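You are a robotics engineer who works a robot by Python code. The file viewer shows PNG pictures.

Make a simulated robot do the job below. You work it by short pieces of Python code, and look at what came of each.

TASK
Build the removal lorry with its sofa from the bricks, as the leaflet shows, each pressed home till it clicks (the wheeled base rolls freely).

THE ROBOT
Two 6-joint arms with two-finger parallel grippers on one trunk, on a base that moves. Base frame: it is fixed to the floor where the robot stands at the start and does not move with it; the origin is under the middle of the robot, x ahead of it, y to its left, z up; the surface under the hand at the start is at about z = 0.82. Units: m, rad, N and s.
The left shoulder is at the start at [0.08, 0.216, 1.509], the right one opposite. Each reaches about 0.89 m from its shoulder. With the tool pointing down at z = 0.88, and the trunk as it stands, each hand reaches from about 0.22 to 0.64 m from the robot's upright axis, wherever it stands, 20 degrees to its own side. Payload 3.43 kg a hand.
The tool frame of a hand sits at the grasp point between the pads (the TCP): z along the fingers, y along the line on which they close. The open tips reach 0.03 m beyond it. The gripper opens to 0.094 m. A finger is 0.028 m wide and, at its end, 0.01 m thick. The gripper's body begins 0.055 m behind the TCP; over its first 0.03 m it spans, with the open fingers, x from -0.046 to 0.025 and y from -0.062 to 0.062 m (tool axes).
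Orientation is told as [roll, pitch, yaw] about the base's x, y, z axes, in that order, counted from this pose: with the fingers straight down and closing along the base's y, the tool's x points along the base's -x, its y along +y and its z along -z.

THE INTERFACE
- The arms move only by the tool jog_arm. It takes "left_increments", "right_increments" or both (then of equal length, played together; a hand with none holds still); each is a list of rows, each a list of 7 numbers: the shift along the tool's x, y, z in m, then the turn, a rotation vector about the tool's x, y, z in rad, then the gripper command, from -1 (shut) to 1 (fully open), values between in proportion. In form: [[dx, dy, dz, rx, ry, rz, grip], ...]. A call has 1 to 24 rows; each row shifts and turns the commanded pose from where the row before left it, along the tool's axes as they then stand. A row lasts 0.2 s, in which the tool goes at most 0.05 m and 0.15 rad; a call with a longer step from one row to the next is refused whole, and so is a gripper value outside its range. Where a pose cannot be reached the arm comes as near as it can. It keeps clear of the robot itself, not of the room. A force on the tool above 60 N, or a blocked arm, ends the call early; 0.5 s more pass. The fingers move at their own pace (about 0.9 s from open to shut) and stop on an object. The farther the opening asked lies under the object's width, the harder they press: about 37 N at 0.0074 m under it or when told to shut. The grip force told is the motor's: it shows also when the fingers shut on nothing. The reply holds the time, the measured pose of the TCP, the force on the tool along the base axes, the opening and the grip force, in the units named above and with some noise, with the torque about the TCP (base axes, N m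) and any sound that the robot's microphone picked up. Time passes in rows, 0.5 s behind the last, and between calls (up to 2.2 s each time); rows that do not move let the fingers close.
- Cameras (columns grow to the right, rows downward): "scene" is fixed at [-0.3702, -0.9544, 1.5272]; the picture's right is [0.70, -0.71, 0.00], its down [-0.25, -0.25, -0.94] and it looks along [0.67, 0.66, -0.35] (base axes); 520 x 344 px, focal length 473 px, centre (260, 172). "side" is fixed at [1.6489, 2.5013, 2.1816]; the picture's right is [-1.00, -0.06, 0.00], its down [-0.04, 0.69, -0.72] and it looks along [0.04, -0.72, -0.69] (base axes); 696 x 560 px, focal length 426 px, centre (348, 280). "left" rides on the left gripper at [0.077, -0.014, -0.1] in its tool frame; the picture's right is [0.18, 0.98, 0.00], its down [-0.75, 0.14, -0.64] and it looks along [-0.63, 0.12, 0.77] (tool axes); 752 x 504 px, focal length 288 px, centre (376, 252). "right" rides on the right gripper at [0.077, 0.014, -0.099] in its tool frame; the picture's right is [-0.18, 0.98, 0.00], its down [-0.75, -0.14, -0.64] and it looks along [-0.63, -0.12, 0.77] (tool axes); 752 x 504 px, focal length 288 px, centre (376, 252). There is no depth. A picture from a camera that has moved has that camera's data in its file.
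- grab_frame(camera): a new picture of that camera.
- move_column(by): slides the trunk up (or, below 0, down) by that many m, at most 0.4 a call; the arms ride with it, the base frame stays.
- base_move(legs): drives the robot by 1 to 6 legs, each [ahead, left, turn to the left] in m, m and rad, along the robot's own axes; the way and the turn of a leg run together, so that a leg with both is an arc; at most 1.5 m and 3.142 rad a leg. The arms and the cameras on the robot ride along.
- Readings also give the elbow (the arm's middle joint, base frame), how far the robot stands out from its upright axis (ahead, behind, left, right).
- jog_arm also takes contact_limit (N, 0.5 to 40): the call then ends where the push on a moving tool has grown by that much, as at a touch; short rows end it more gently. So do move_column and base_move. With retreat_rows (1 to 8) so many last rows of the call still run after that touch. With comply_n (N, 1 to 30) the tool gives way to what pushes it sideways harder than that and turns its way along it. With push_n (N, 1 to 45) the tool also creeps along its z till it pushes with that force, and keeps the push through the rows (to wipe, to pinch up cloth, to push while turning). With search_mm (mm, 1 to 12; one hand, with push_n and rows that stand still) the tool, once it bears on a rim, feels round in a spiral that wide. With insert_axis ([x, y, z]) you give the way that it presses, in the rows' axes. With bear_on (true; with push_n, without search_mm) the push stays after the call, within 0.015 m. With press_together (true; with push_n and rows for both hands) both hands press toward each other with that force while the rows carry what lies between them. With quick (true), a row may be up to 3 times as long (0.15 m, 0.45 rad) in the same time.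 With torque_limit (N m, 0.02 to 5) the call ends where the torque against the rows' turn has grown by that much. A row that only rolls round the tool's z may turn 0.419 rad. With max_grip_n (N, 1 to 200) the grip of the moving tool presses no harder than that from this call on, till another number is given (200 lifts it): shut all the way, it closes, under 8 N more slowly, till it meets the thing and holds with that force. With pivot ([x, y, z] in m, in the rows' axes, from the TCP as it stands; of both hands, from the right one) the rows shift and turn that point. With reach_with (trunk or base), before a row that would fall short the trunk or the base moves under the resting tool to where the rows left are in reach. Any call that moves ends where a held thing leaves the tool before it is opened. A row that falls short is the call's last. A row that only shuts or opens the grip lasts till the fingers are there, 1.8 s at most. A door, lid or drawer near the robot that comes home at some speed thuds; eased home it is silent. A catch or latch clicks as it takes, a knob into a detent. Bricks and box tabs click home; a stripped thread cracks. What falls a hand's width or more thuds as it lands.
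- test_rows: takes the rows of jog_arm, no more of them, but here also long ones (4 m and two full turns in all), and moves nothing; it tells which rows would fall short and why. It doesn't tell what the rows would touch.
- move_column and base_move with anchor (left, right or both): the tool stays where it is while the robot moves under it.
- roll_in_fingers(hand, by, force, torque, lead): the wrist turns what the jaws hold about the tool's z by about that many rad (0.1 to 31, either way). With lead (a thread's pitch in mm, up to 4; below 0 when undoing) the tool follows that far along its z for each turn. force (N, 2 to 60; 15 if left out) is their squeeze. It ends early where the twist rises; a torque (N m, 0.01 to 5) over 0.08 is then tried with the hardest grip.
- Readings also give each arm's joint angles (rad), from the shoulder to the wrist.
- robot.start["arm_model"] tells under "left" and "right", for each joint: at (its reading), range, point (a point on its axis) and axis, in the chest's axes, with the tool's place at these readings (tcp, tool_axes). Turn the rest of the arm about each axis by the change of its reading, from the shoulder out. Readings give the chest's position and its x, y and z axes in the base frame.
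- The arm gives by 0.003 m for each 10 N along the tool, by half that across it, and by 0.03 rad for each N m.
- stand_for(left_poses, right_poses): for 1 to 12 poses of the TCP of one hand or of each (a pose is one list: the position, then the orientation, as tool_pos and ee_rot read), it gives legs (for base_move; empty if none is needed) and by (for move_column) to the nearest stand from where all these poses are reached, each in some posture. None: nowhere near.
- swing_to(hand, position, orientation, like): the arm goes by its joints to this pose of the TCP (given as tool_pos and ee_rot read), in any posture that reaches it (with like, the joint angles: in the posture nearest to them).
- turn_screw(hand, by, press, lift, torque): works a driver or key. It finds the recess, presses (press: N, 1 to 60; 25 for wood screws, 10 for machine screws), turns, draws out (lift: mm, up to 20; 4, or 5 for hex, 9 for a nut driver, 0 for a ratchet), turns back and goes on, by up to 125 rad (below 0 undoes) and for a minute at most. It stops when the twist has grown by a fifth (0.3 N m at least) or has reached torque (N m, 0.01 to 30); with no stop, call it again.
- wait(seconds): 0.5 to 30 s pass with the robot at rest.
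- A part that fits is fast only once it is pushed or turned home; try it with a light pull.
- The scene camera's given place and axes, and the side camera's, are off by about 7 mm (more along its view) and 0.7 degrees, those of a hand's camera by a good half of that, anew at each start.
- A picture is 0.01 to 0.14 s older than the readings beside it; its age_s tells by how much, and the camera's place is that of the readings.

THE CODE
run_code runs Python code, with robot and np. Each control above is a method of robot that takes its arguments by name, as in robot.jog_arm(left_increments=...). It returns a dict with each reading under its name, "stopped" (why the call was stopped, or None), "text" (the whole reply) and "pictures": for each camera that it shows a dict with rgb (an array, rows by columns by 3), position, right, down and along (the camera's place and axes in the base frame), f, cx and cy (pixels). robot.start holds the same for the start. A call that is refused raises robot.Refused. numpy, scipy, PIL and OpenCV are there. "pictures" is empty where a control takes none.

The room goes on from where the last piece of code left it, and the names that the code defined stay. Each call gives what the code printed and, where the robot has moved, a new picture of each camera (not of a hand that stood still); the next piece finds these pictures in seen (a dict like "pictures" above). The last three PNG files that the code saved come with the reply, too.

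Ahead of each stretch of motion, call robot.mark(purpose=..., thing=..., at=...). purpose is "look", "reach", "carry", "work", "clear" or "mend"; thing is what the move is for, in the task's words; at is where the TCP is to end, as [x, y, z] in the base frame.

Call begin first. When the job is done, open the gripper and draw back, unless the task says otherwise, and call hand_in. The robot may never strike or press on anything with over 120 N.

Request:
begin()

```text
The code runs in /workdir/runs/start0.
clock: 0.0
left_tool_pos: [0.4843, 0.101, 1.0509]
left_ee_rot: [0.001, 0.0, 0.001]
left_force: [0.8, -1.4, -0.1]
left_torque: [-0.01, -0.01, 0.01]
left_grip_width: 0.0939
left_gripper_force: 0.2
left_joint angles: [-0.276, 0.218, 0.0, 1.768, 0.0, -1.984, 0.276]
left_elbow: [0.1882, 0.1865, 1.1616]
right_tool_pos: [0.5393, -0.3415, 1.0518]
right_ee_rot: [-0.001, -0.001, 0.0]
right_force: [-0.1, 0.8, -1.0]
right_torque: [-0.01, -0.01, 0.0]
right_grip_width: 0.0943
right_gripper_force: 0.0
right_joint angles: [0.264, 0.368, 0.0, 1.548, 0.0, -1.916, -0.265]
right_elbow: [0.2378, -0.2566, 1.1839]
trunk travel left (down, up): [-0.84, 0.0]
robot x, y, heading: [0.0004, 0.0001, 0.002]
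stands out: [0.587, 0.332, 0.304, 0.402]
chest position: [-0.0001, -0.001, 1.5092]
chest axes: [[1.0, 0.0, -0.0002], [0.0, 1.0, 0.0001], [0.0002, -0.0001, 1.0]]
at 0 s; pictures: scene, right, left, side
```

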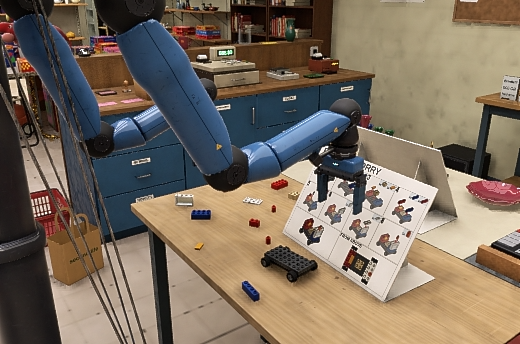

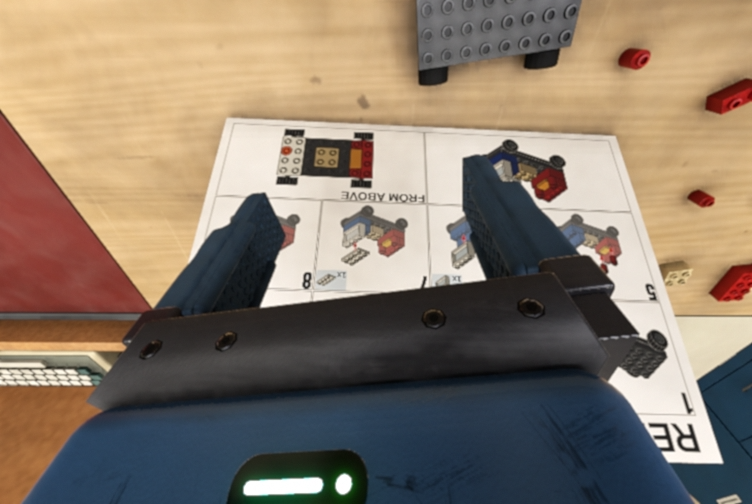

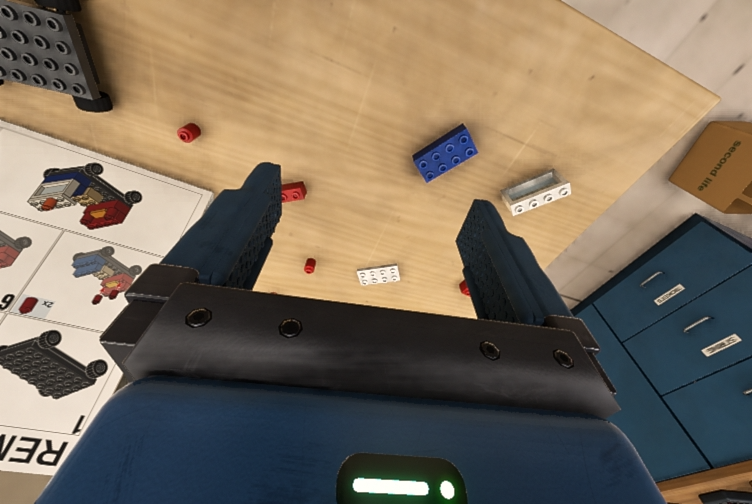

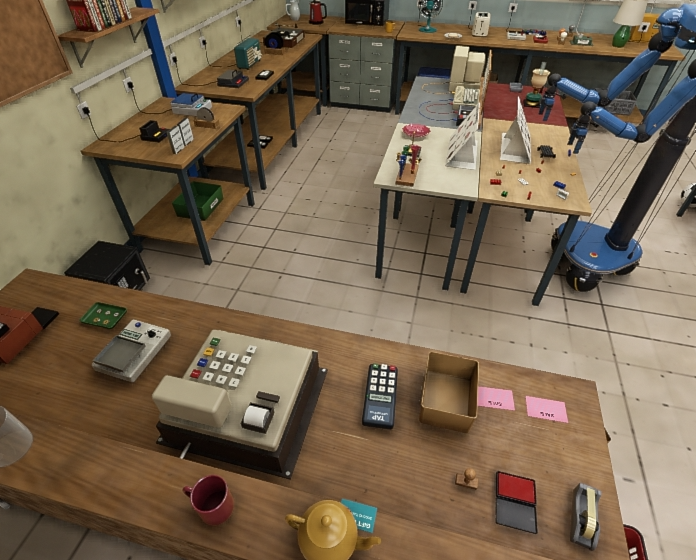

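```python
from PIL import Image
import cv2, os
print(robot.start.keys())
P=robot.start['pictures']
for k,v in P.items():
    print(k,{a:(b if a!='rgb' else b.shape) for a,b in v.items()})
def crop(pic,box,s,name,rot=0):
    im=Image.fromarray(np.asarray(pic['rgb'] if isinstance(pic,dict) else pic).astype(np.uint8)).crop(box)
    im=im.resize((int(im.width*s),int(im.height*s)),Image.LANCZOS)
    if rot: im=im.rotate(rot,expand=True)
    im.save(name)
crop(P['scene'],(160,130,460,330),4,'a.png')
crop(P['right'],(170,90,740,480),2.4,'b.png',180)
crop(P['left'],(0,0,752,504),2,'c.png',180)
print(robot.start['arm_model'])
```

```text
dict_keys(['stopped', 'text', 'clock', 'left_tool_pos', 'left_ee_rot', 'left_force', 'left_torque', 'left_grip_width', 'left_gripper_force', 'left_joint angles', 'left_elbow', 'right_tool_pos', 'right_ee_rot', 'right_force', 'right_torque', 'right_grip_width', 'right_gripper_force', 'right_joint angles', 'right_elbow', 'trunk travel left (down, up)', 'robot x, y, heading', 'stands out', 'chest position', 'chest axes', 'pictures', 'arm_model'])
scene {'position': array([-0.3702, -0.9544,  1.5272]), 'right': array([ 0.7032, -0.711 ,  0.    ]), 'down': array([-0.2479, -0.2452, -0.9372]), 'along': array([ 0.6664,  0.659 , -0.3487]), 'f': 472.6, 'cx': 260.0, 'cy': 172.0, 'age_s': 0.098, 'rgb': (344, 520, 3)}
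right {'position': array([ 0.4615, -0.325 ,  1.1507]), 'right': array([0.1842, 0.9829, 0.0013]), 'down': array([ 0.754 , -0.1421,  0.6414]), 'along': array([ 0.6306, -0.1171, -0.7673]), 'f': 288.5, 'cx': 376.0, 'cy': 252.0, 'age_s': 0.046, 'rgb': (504, 752, 3)}
left {'position': array([0.4062, 0.0862, 1.15  ]), 'right': array([-1.843e-01,  9.829e-01, -1.000e-04]), 'down': array([0.7539, 0.1415, 0.6416]), 'along': array([ 0.6307,  0.1182, -0.767 ]), 'f': 288.5, 'cx': 376.0, 'cy': 252.0, 'age_s': 0.026, 'rgb': (504, 752, 3)}
side {'position': array([1.6489, 2.5013, 2.1816]), 'right': array([-0.9983, -0.0583,  0.    ]), 'down': array([-0.0405,  0.6932, -0.7196]), 'along': array([ 0.042 , -0.7184, -0.6944]), 'f': 426.1, 'cx': 348.0, 'cy': 280.0, 'age_s': 0.048, 'rgb': (560, 696, 3)}
{'left': {'at': [-0.27506, 0.21782, 0.0, 1.76749, 0.0, -1.98531, 0.27506], 'range': [[-1.8675, 1.8675], [-1.15192, 2.16421], [0.0, 0.0], [0.03491, 2.56563], [-2.86234, 2.86234], [-2.00713, 2.00713], [-3.00197, 3.00197]], 'point': [[0.0796, 0.2157, 0.1021], [0.0796, 0.2157, 0.0002], [0.1023, 0.2093, -0.1059], [0.1899, 0.1846, -0.3456], [0.2937, 0.1553, -0.3386], [0.4839, 0.1016, -0.2516], [0.4839, 0.1016, -0.3216]], 'axis': [[-0.0002, 0.0001, 1.0], [-0.2717, -0.9624, 0.0], [0.0, 0.0, 0.0], [-0.2717, -0.9624, 0.0], [-0.8808, 0.2487, -0.4029], [-0.2717, -0.9624, -0.0001], [-0.0002, 0.0, 1.0]], 'slides': [False, False, False, False, False, False, False], 'tcp': [0.484, 0.1016, -0.4566], 'tool_axes': [[-1.0, 0.0, -0.0002], [0.0, 1.0, 0.0], [0.0002, 0.0, -1.0]]}, 'right': {'at': [0.26442, 0.36809, 0.0, 1.54881, 0.0, -1.91707, -0.26442], 'range': [[-1.8675, 1.8675], [-1.15192, 2.16421], [0.0, 0.0], [0.03491, 2.56563], [-2.86234, 2.86234], [-2.00713, 2.00713], [-3.00197, 3.00197]], 'point': [[0.0796, -0.2155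, 0.1021], [0.0796, -0.2156, 0.0002], [0.1174, -0.2258, -0.1012], [0.239, -0.2587, -0.3246], [0.3433, -0.2869, -0.3249], [0.5394, -0.34, -0.2515], [0.5394, -0.34, -0.3215]], 'axis': [[0.0002, -0.0001, -1.0], [-0.2613, -0.9652, 0.0], [0.0, 0.0, 0.0], [-0.2613, -0.9652, 0.0], [0.9079, -0.2458, 0.3395], [-0.2614, -0.9652, 0.0001], [0.0002, -0.0001, -1.0]], 'slides': [False, False, False, False, False, False, False], 'tcp': [0.5394, -0.3401, -0.4565], 'tool_axes': [[-1.0, 0.0, -0.0002], [0.0, 1.0, -0.0001], [0.0002, -0.0001, -1.0]]}}
at 0 s; pictures: a.png, b.png, c.png
```

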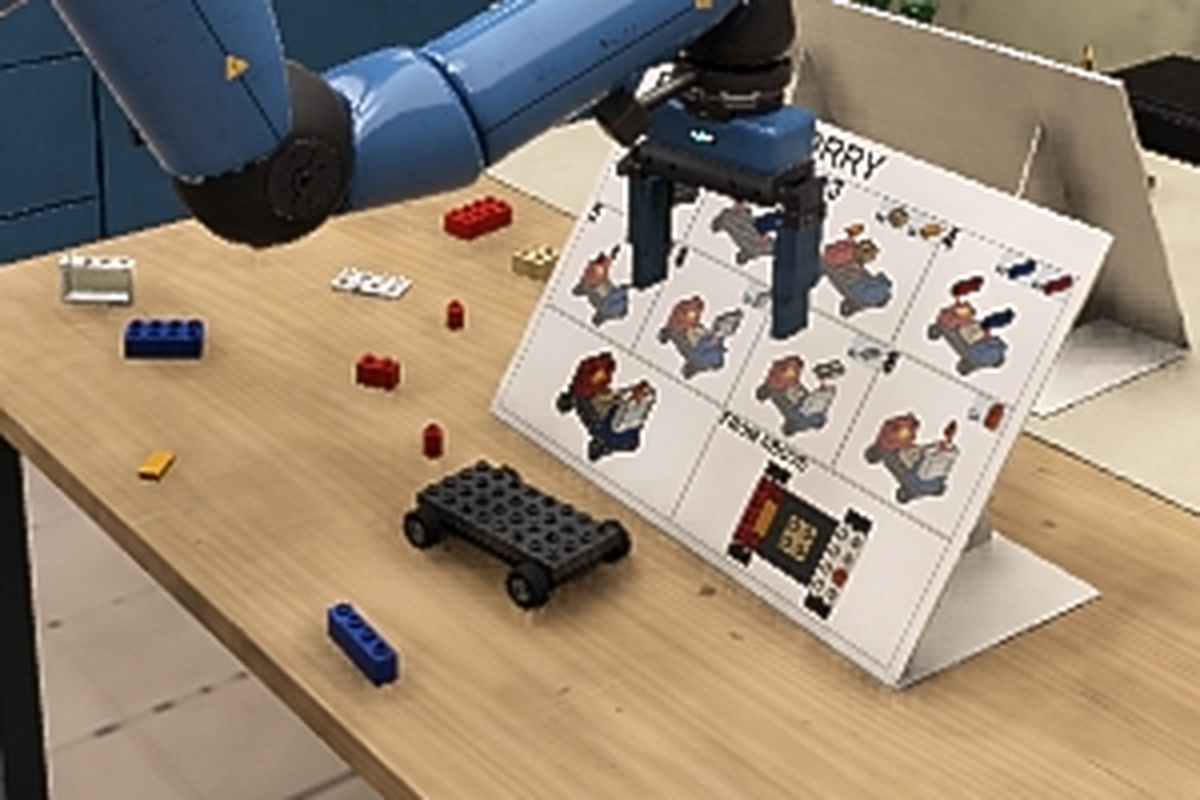

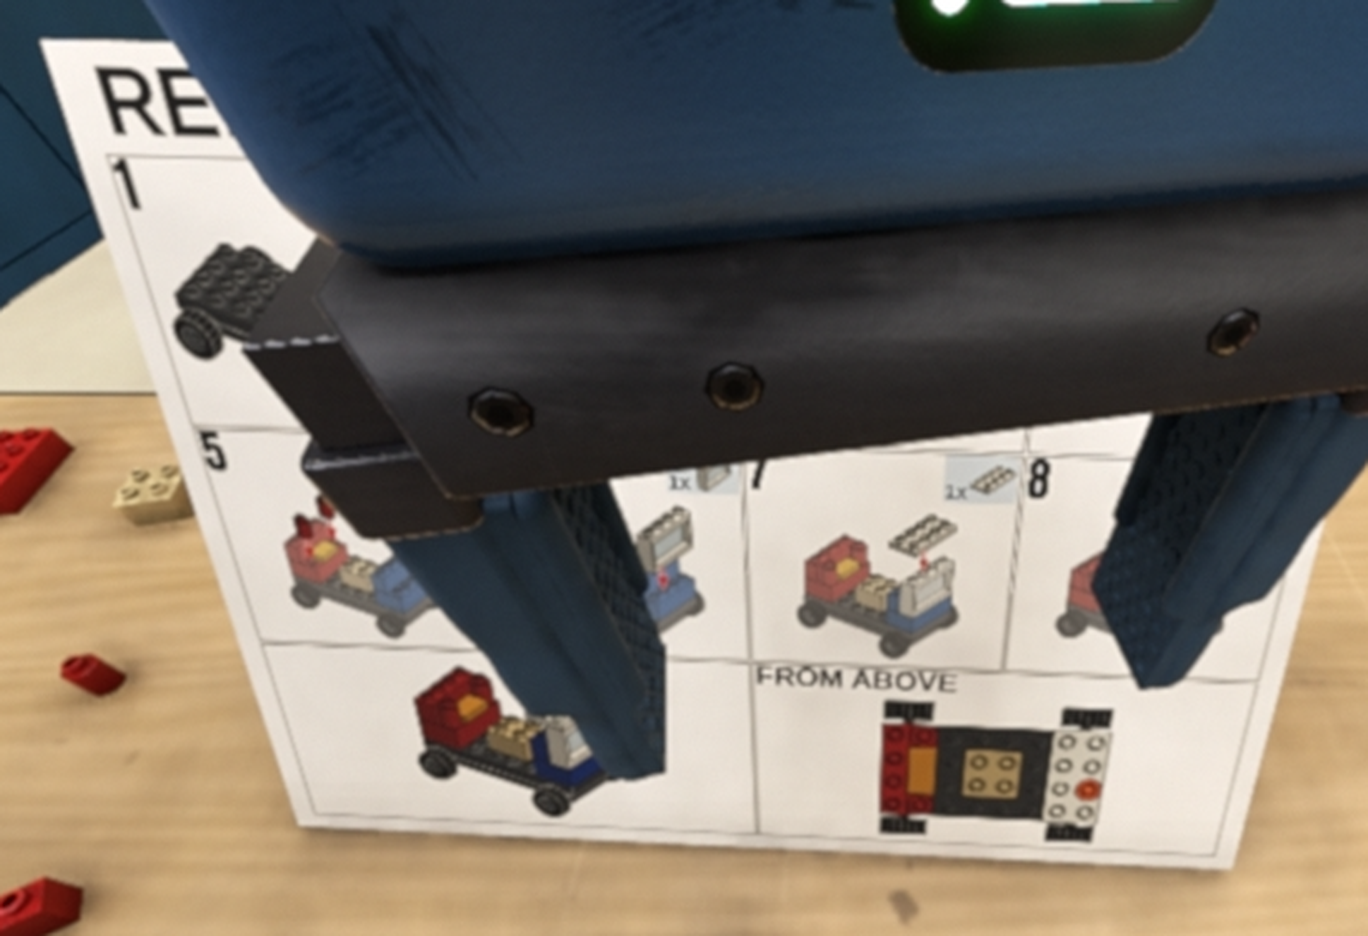

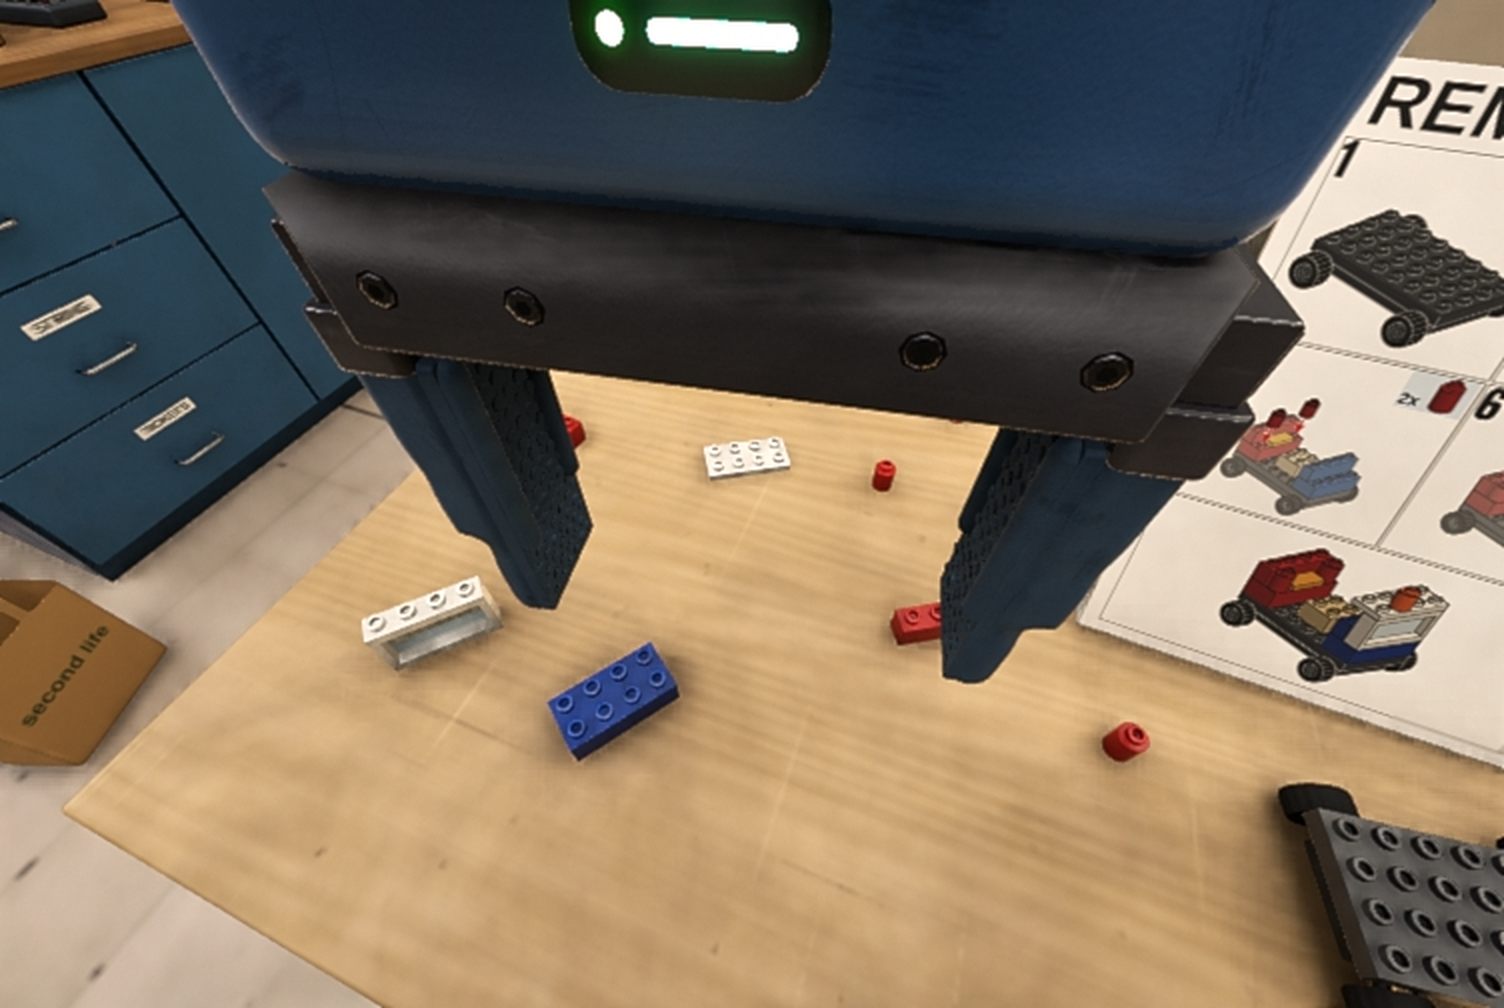

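```python
def grab(cam,n=1):
    L=[]
    for i in range(n):
        r=robot.grab_frame(camera=cam)
        p=r['pictures'][cam]
        L.append(np.asarray(p['rgb']).astype(np.float32))
    p=dict(p); p['rgb']=np.clip(np.mean(L,0)+.5,0,255).astype(np.uint8); p['all']=L
    return p
r=robot.grab_frame(camera='side'); print(r.keys(), r['text'])
S0={c:grab(c,6) for c in ['scene','side','left','right']}
for c in S0: print(c,np.std(S0[c]['all'],0).mean())
crop(S0['side'],(440,90,620,230),7,'a.png')
crop(S0['scene'],(270,130,450,310),6,'b.png')
crop(S0['scene'],(120,160,330,320),6,'c.png')
```

```text
dict_keys(['stopped', 'text', 'taken', 'pictures']) taken
scene 0.6627991
side 0.6623893
left 5.9000754
right 3.6022382
at 0 s; pictures: a.png, b.png, c.png
```

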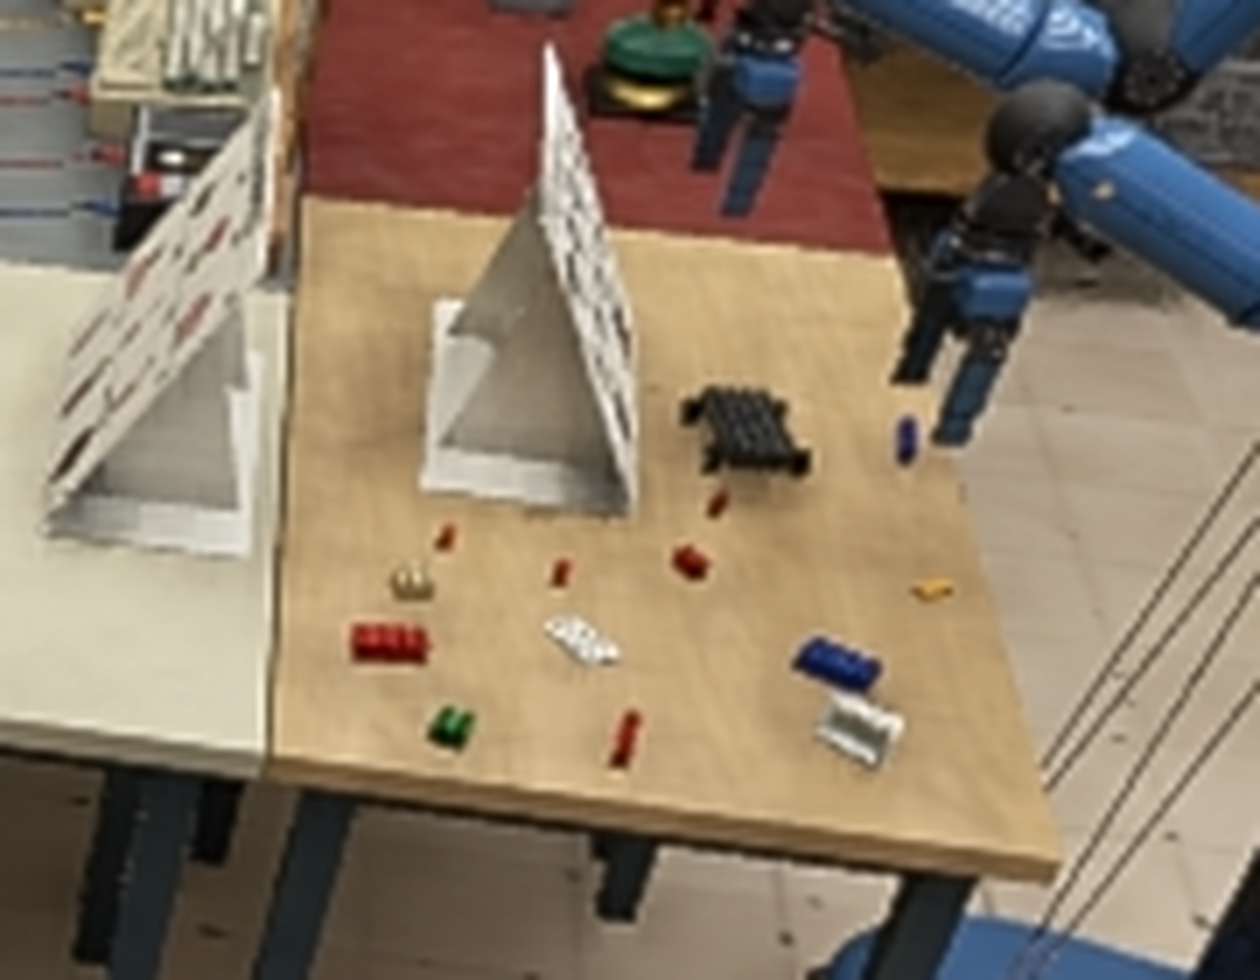

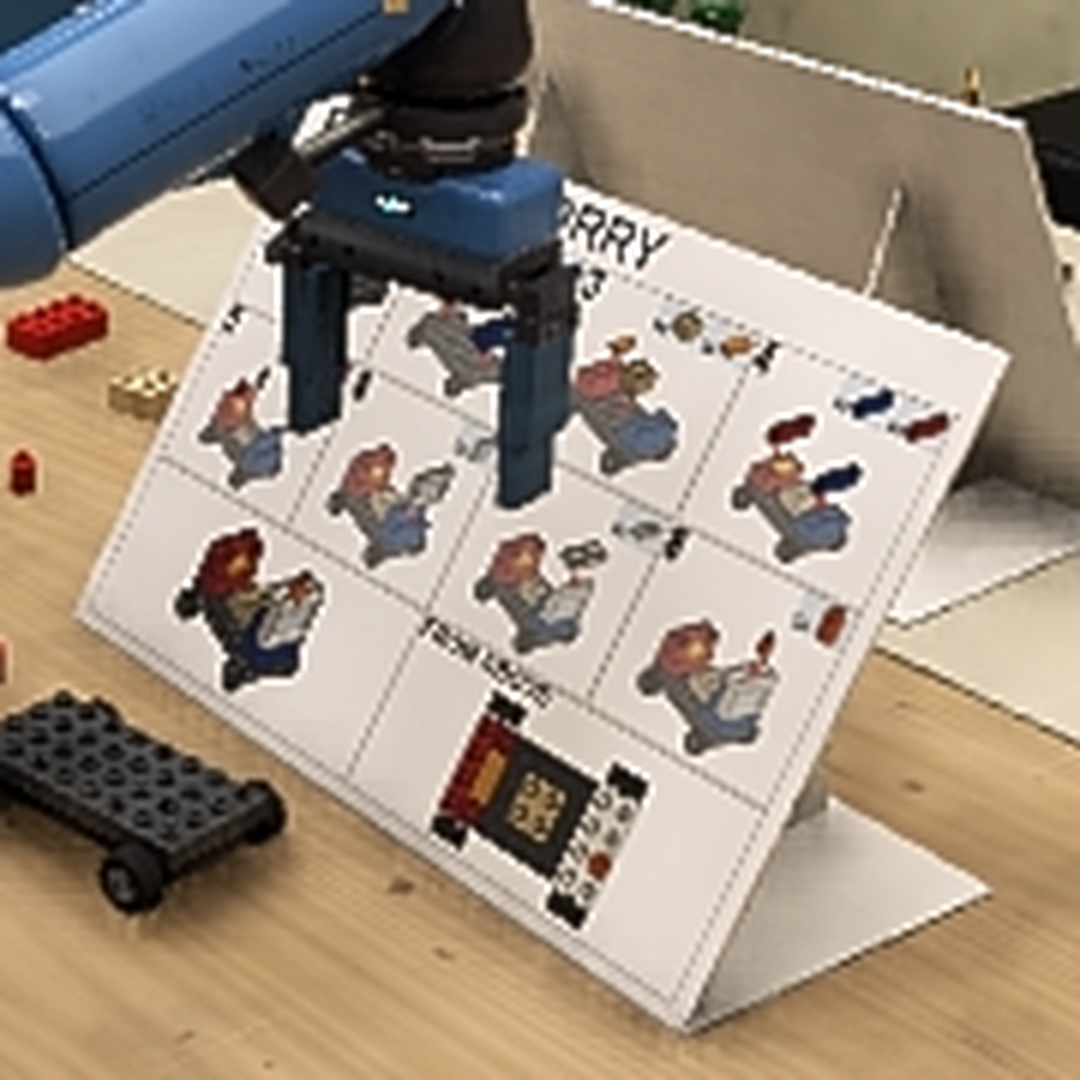

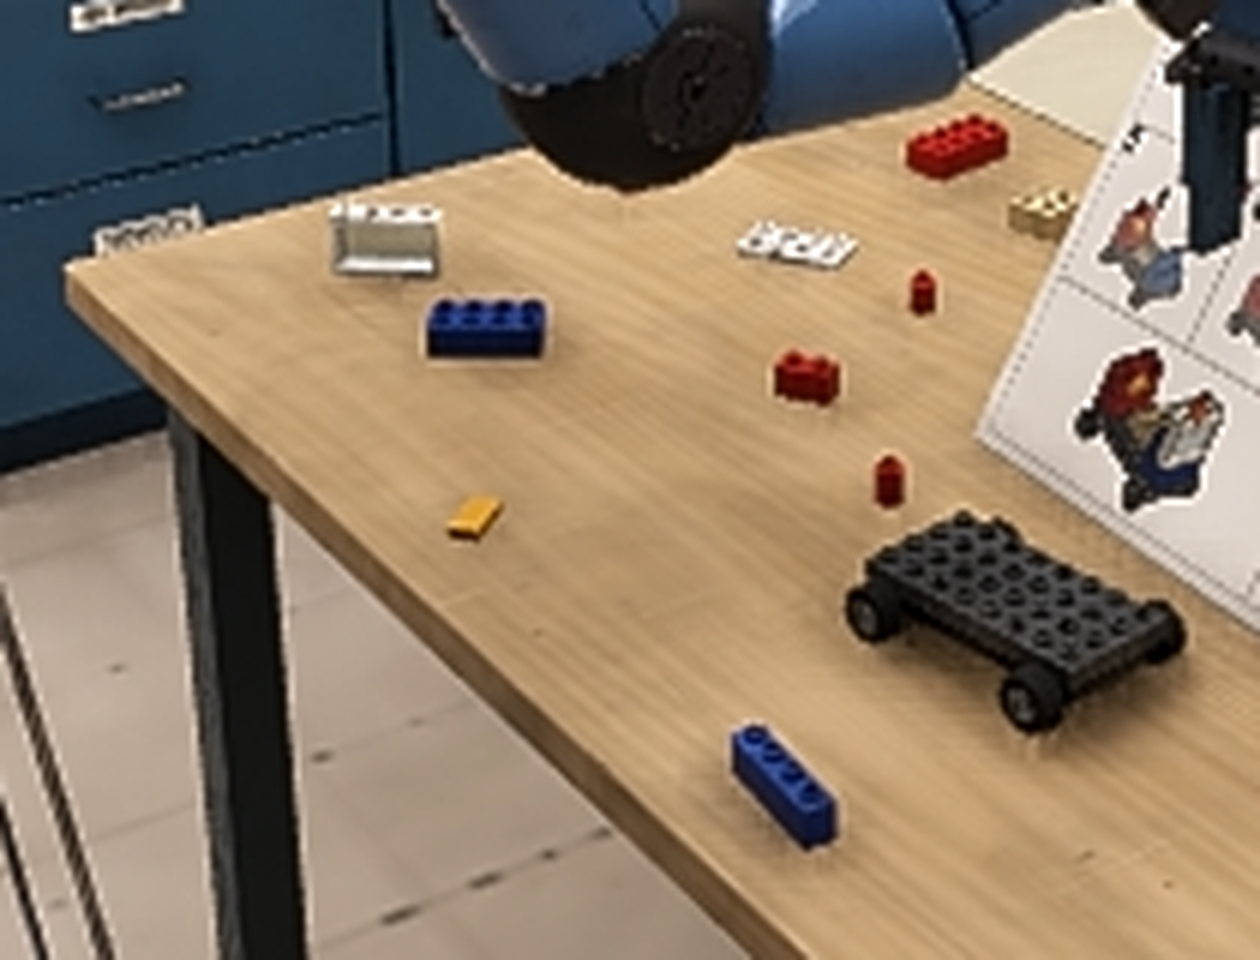

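```python
np.set_printoptions(precision=4,suppress=True,linewidth=150)
def ray(p,u,v):
    d=np.array(p['along'])+(u-p['cx'])/p['f']*np.array(p['right'])+(v-p['cy'])/p['f']*np.array(p['down'])
    return np.array(p['position']),d/np.linalg.norm(d)
def onz(p,u,v,z):
    o,d=ray(p,u,v); return o+d*(z-o[2])/d[2]
def proj(p,X):
    X=np.asarray(X,float)-np.array(p['position'])
    z=X@np.array(p['along'])
    return np.stack([p['cx']+p['f']*(X@np.array(p['right']))/z,p['cy']+p['f']*(X@np.array(p['down']))/z],-1)
def tri(obs):
    A=np.zeros((3,3));b=np.zeros(3)
    for p,u,v in obs:
        o,d=ray(p,u,v);M=np.eye(3)-np.outer(d,d);A+=M;b+=M@o
    X=np.linalg.solve(A,b)
    return X,[proj(p,X)-[u,v] for p,u,v in obs]
sd={'base':(745,425),'blue14':(907,440),'r1a':(717,503),'r12':(690,563),'r1b':(561,573),'r1c':(446,538),'tan':(411,582),'red24':(390,643),'green':(452,727),'white':(582,641),'red14':(625,738),'blue24':(838,665),'win':(860,730),'tile':(932,589),'leafBL':(632,512),'leafBR':(632,320)}
for k,(u,v) in sd.items(): print(k,onz(S0['side'],440+u/7,90+v/7,0.83))
print()
sc={'base':(1020,600),'blue14':(785,785),'r1a':(889,482),'r12':(806,378),'r1b':(922,293),'tan':(1045,212),'red24':(957,147),'white':(797,246),'blue24':(486,328),'win':(386,240),'tile':(474,518),'leafBL':(977,436),'corner':(66,265)}
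for k,(u,v) in sc.items(): print(k,onz(S0['scene'],120+u/6,160+v/6,0.83))
print()
lf={'r1a':(189,132),'r1b':(310,266),'white':(378,274),'blue24':(445,152),'win':(536,192),'corner':(720,99),'leafBL':(213,192)}
for k,(u,v) in lf.items(): print(k,onz(S0['left'],u,v,0.83))
for u,v in [(565,705),(645,655),(576,728),(657,679)]: print(onz(S0['left'],752-u/2,504-v/2,0.842))
print('leaf',onz(S0['right'],227,117,.82),onz(S0['right'],616,136,.82))
print(tri([(S0['right'],723,463),(S0['left'],752-1404/2,504-56/2)]))
crop(S0['left'],(380,100,600,240),6,'a.png',180)
crop(S0['right'],(380,0,752,320),3.5,'b.png',180)
crop(S0['left'],(0,110,220,480),4,'c.png',180)
```

```text
base [ 0.4831 -0.2126  0.83  ]
blue14 [ 0.3386 -0.1912  0.83  ]
r1a [ 0.5502 -0.0584  0.83  ]
r12 [0.6032 0.0528 0.83  ]
r1b [0.7218 0.0771 0.83  ]
r1c [0.8109 0.0207 0.83  ]
tan [0.8574 0.1006 0.83  ]
red24 [0.8953 0.2047 0.83  ]
green [0.8692 0.3346 0.83  ]
white [0.7303 0.1918 0.83  ]
red14 [0.7307 0.343  0.83  ]
blue24 [0.5225 0.2183 0.83  ]
win [0.5344 0.3195 0.83  ]
tile [0.4027 0.086  0.83  ]
leafBL [ 0.632 -0.037  0.83 ]
leafBR [ 0.5353 -0.4316  0.83  ]

base [ 0.5158 -0.1972  0.83  ]
blue14 [ 0.3342 -0.2252  0.83  ]
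r1a [ 0.5552 -0.0743  0.83  ]
r12 [0.6081 0.0392 0.83  ]
r1b [0.7331 0.0694 0.83  ]
tan [0.8743 0.0968 0.83  ]
red24 [0.9157 0.2089 0.83  ]
white [0.7292 0.1694 0.83  ]
blue24 [0.5248 0.2131 0.83  ]
win [0.5597 0.3535 0.83  ]
tile [0.384  0.0465 0.83  ]
leafBL [ 0.6236 -0.0726  0.83  ]
corner [0.4032 0.4593 0.83  ]

r1a [ 0.5413 -0.0926  0.83  ]
r1b [0.7147 0.0428 0.83  ]
white [0.7123 0.1467 0.83  ]
blue24 [0.5114 0.1846 0.83  ]
win [0.5383 0.3115 0.83  ]
corner [0.4094 0.4373 0.83  ]
leafBL [ 0.6116 -0.0796  0.83  ]
[0.5021 0.2067 0.842 ]
[0.5377 0.173  0.842 ]
[0.4916 0.1963 0.842 ]
[0.5253 0.1621 0.842 ]
leaf [ 0.518  -0.4978  0.82  ] [ 0.6167 -0.0803  0.82  ]
(array([ 0.7505, -0.1268,  1.0873]), [array([-2.5601, -3.8638]), array([-1.9297,  3.4104])])
at 0 s; pictures: a.png, b.png, c.png
```

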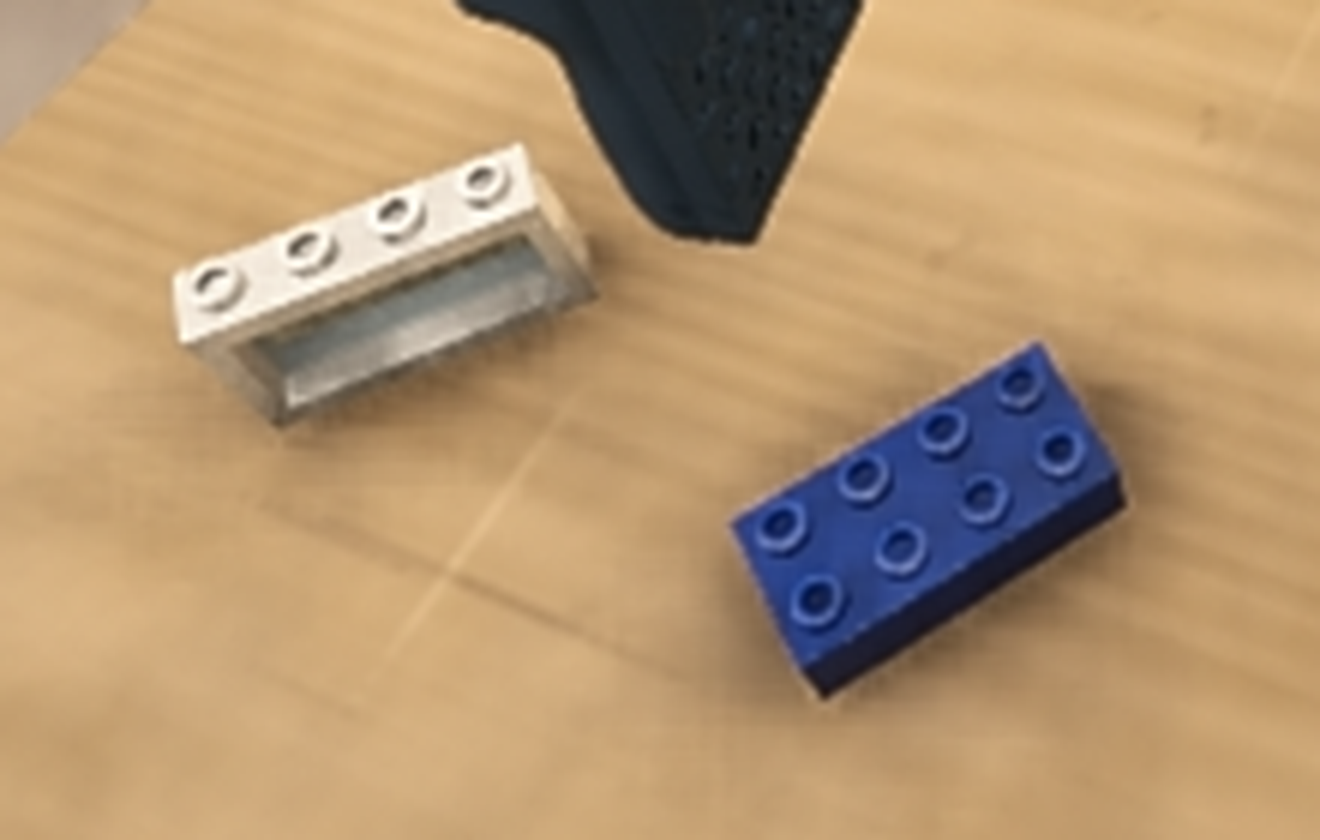

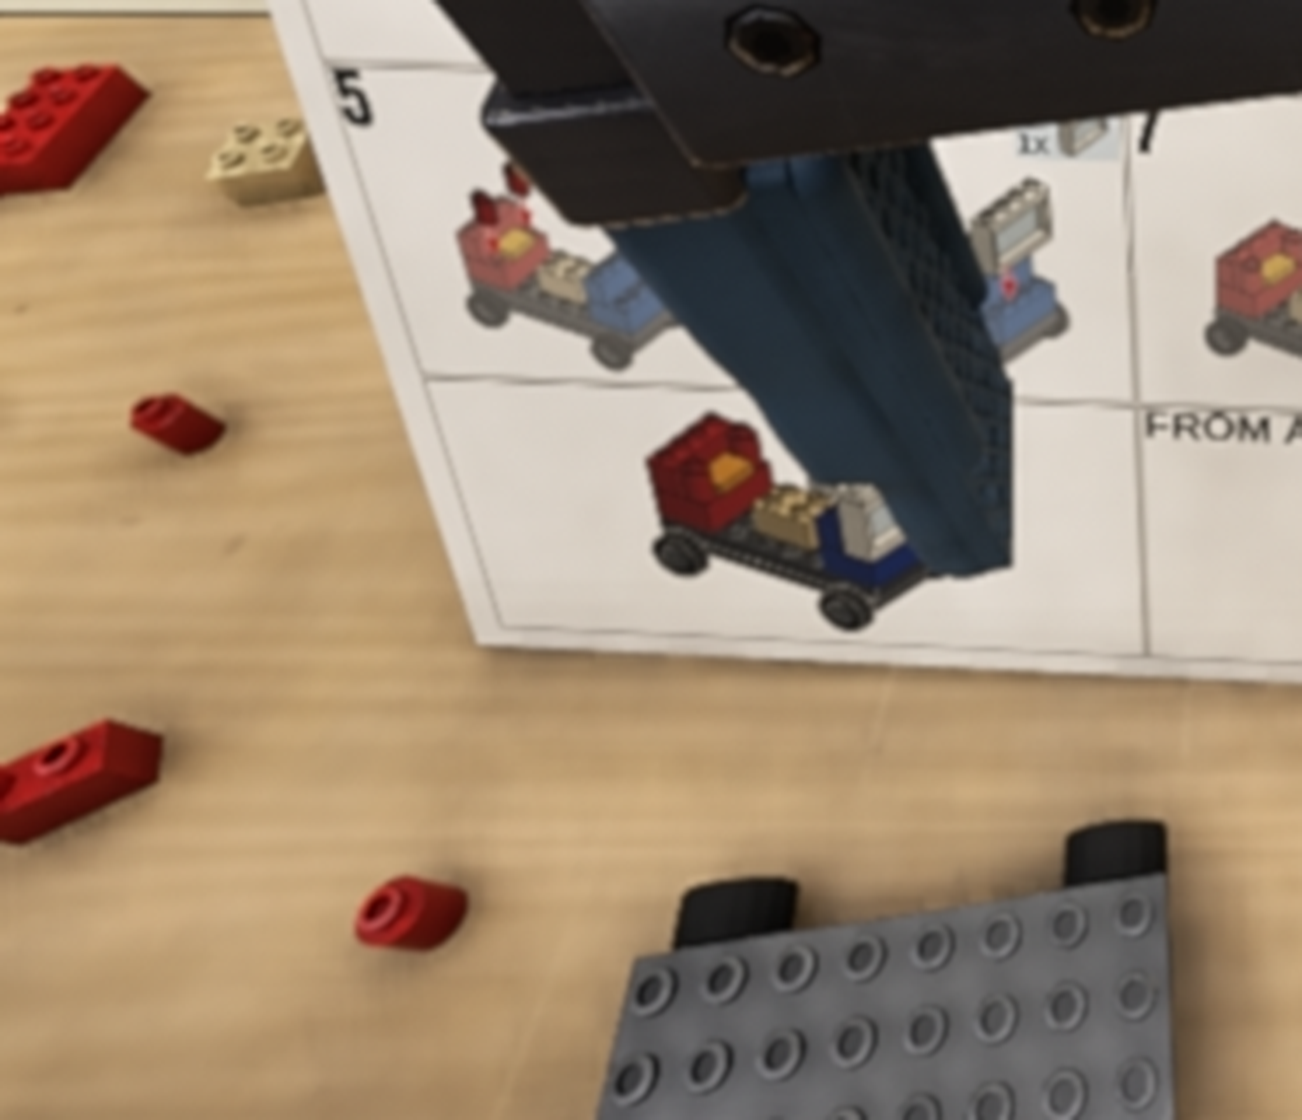

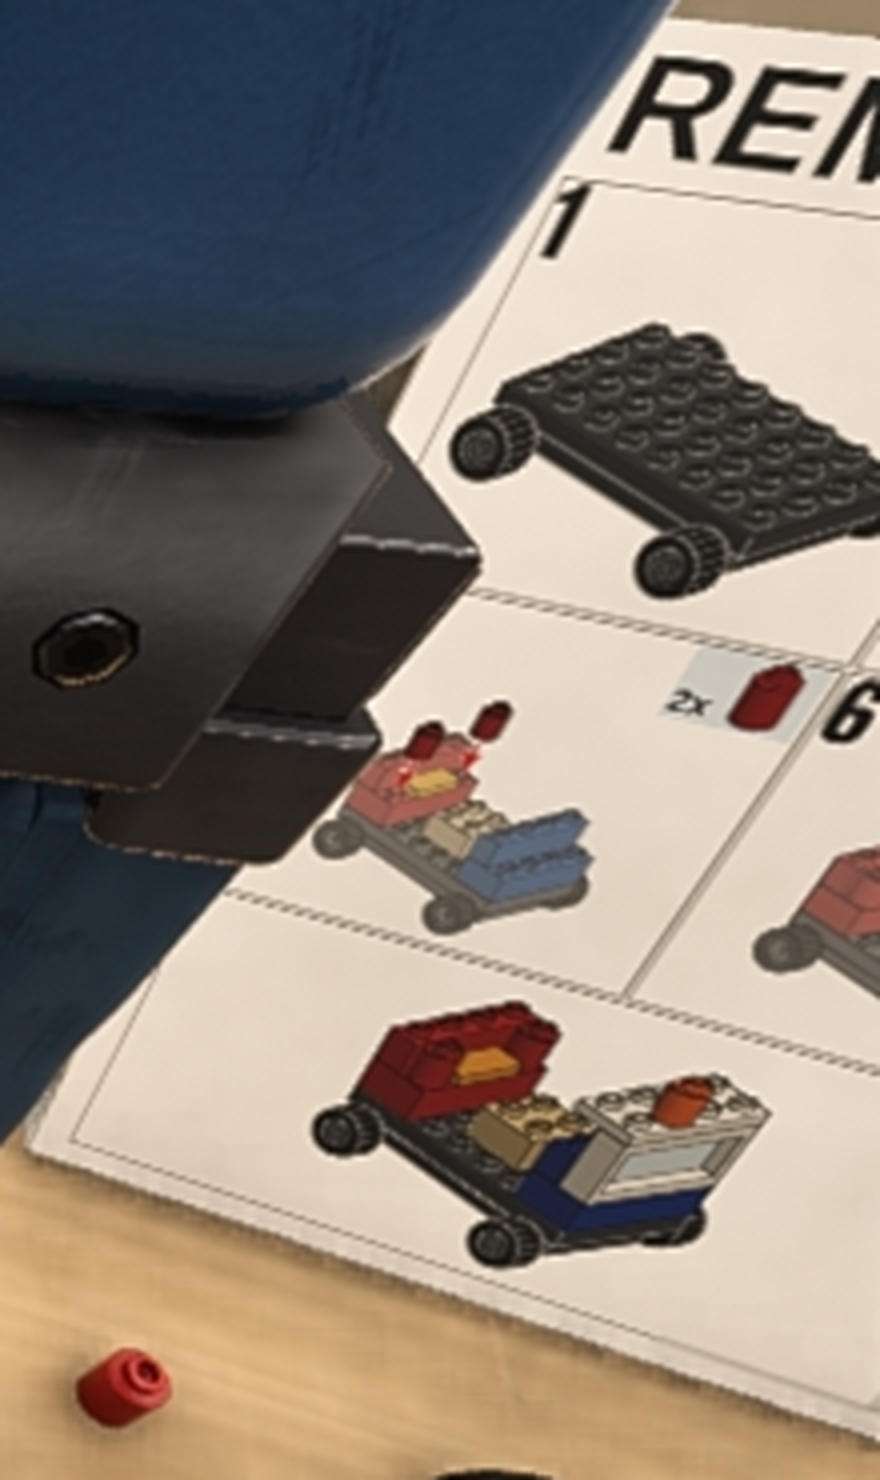

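```python
def draw(pic,polys,box=None,s=3,name='a.png',rot=0,pts=None):
    im=np.asarray(pic['rgb']); H,W=im.shape[:2]
    if box is None: box=(0,0,W,H)
    box=[int(b) for b in box]
    I=np.array(Image.fromarray(im).crop(box).resize((int((box[2]-box[0])*s),int((box[3]-box[1])*s)),Image.LANCZOS))
    for X,col in polys:
        q=(proj(pic,X)-box[:2])*s-0.5
        cv2.polylines(I,[np.round(q*16).astype(np.int32)],False,col,1,cv2.LINE_AA,4)
    if pts is not None:
        for Q,col in pts:
            for q in Q:
                q=(np.array(q)-box[:2])*s-0.5
                cv2.circle(I,tuple(int(a) for a in np.round(q*16)),16,col,-1,cv2.LINE_AA,4)
    I=Image.fromarray(I)
    if rot: I=I.rotate(rot,expand=True)
    I.save(name)
th=np.linspace(0,2*np.pi,49)
circ=lambda c,r:np.array(c)+np.stack([r*np.cos(th),r*np.sin(th),0*th],1)
draw(S0['side'],[(circ([0,0,0],.33),(255,0,0)),(circ([0,0,0.2],.33),(0,255,0)),(np.array([[0,0,0],[0,0,1.5]]),(255,255,0)),(circ([0,0,0.82],.1),(255,255,0))],(460,0,696,320),4,'a.png')
draw(S0['scene'],[(np.array([[0,0,0.3],[0,0,1.5]]),(255,255,0)),(circ([0,0,0.82],.1),(255,255,0))],None,2.5,'b.png')
print('leg',onz(S0['side'],537,303,0),onz(S0['side'],464,292,0))
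print('corners',[onz(S0['side'],440+u/7,90+v/7,0.82) for u,v in [(1060,858),(897,258),(270,758)]])
print('edge',onz(S0['left'],720,99,.82),onz(S0['left'],562,0,.82),onz(S0['scene'],131,204,.82),onz(S0['scene'],268,343,.82))
L=[[0.88,0.19,0.856,0,0,0],[0.85,0.08,0.856,0,0,0],[0.38,0.04,0.853,0,0,0],[0.49,-0.28,0.97,0,0,-1.57],[0.72,0.32,0.856,0,0,-1.57],[0.51,0.185,0.856,0,0,-.75]]
print(robot.stand_for(left_poses=L,right_poses=[[0.33,-0.225,0.856,0,0,1.3]])['text'])
```

```text
leg [0.4499 0.3982 0.    ] [0.944  0.3194 0.    ]
corners [array([0.4248, 0.4809, 0.82  ]), array([ 0.2141, -0.616 ,  0.82  ]), array([1.0221, 0.3742, 0.82  ])]
edge [0.4095 0.4483 0.82  ] [0.3697 0.2424 0.82  ] [0.4151 0.4809 0.82  ] [ 0.235  -0.3804  0.82  ]
legs: None
by: None
at 0 s; pictures: scene, side, a.png, b.png
```

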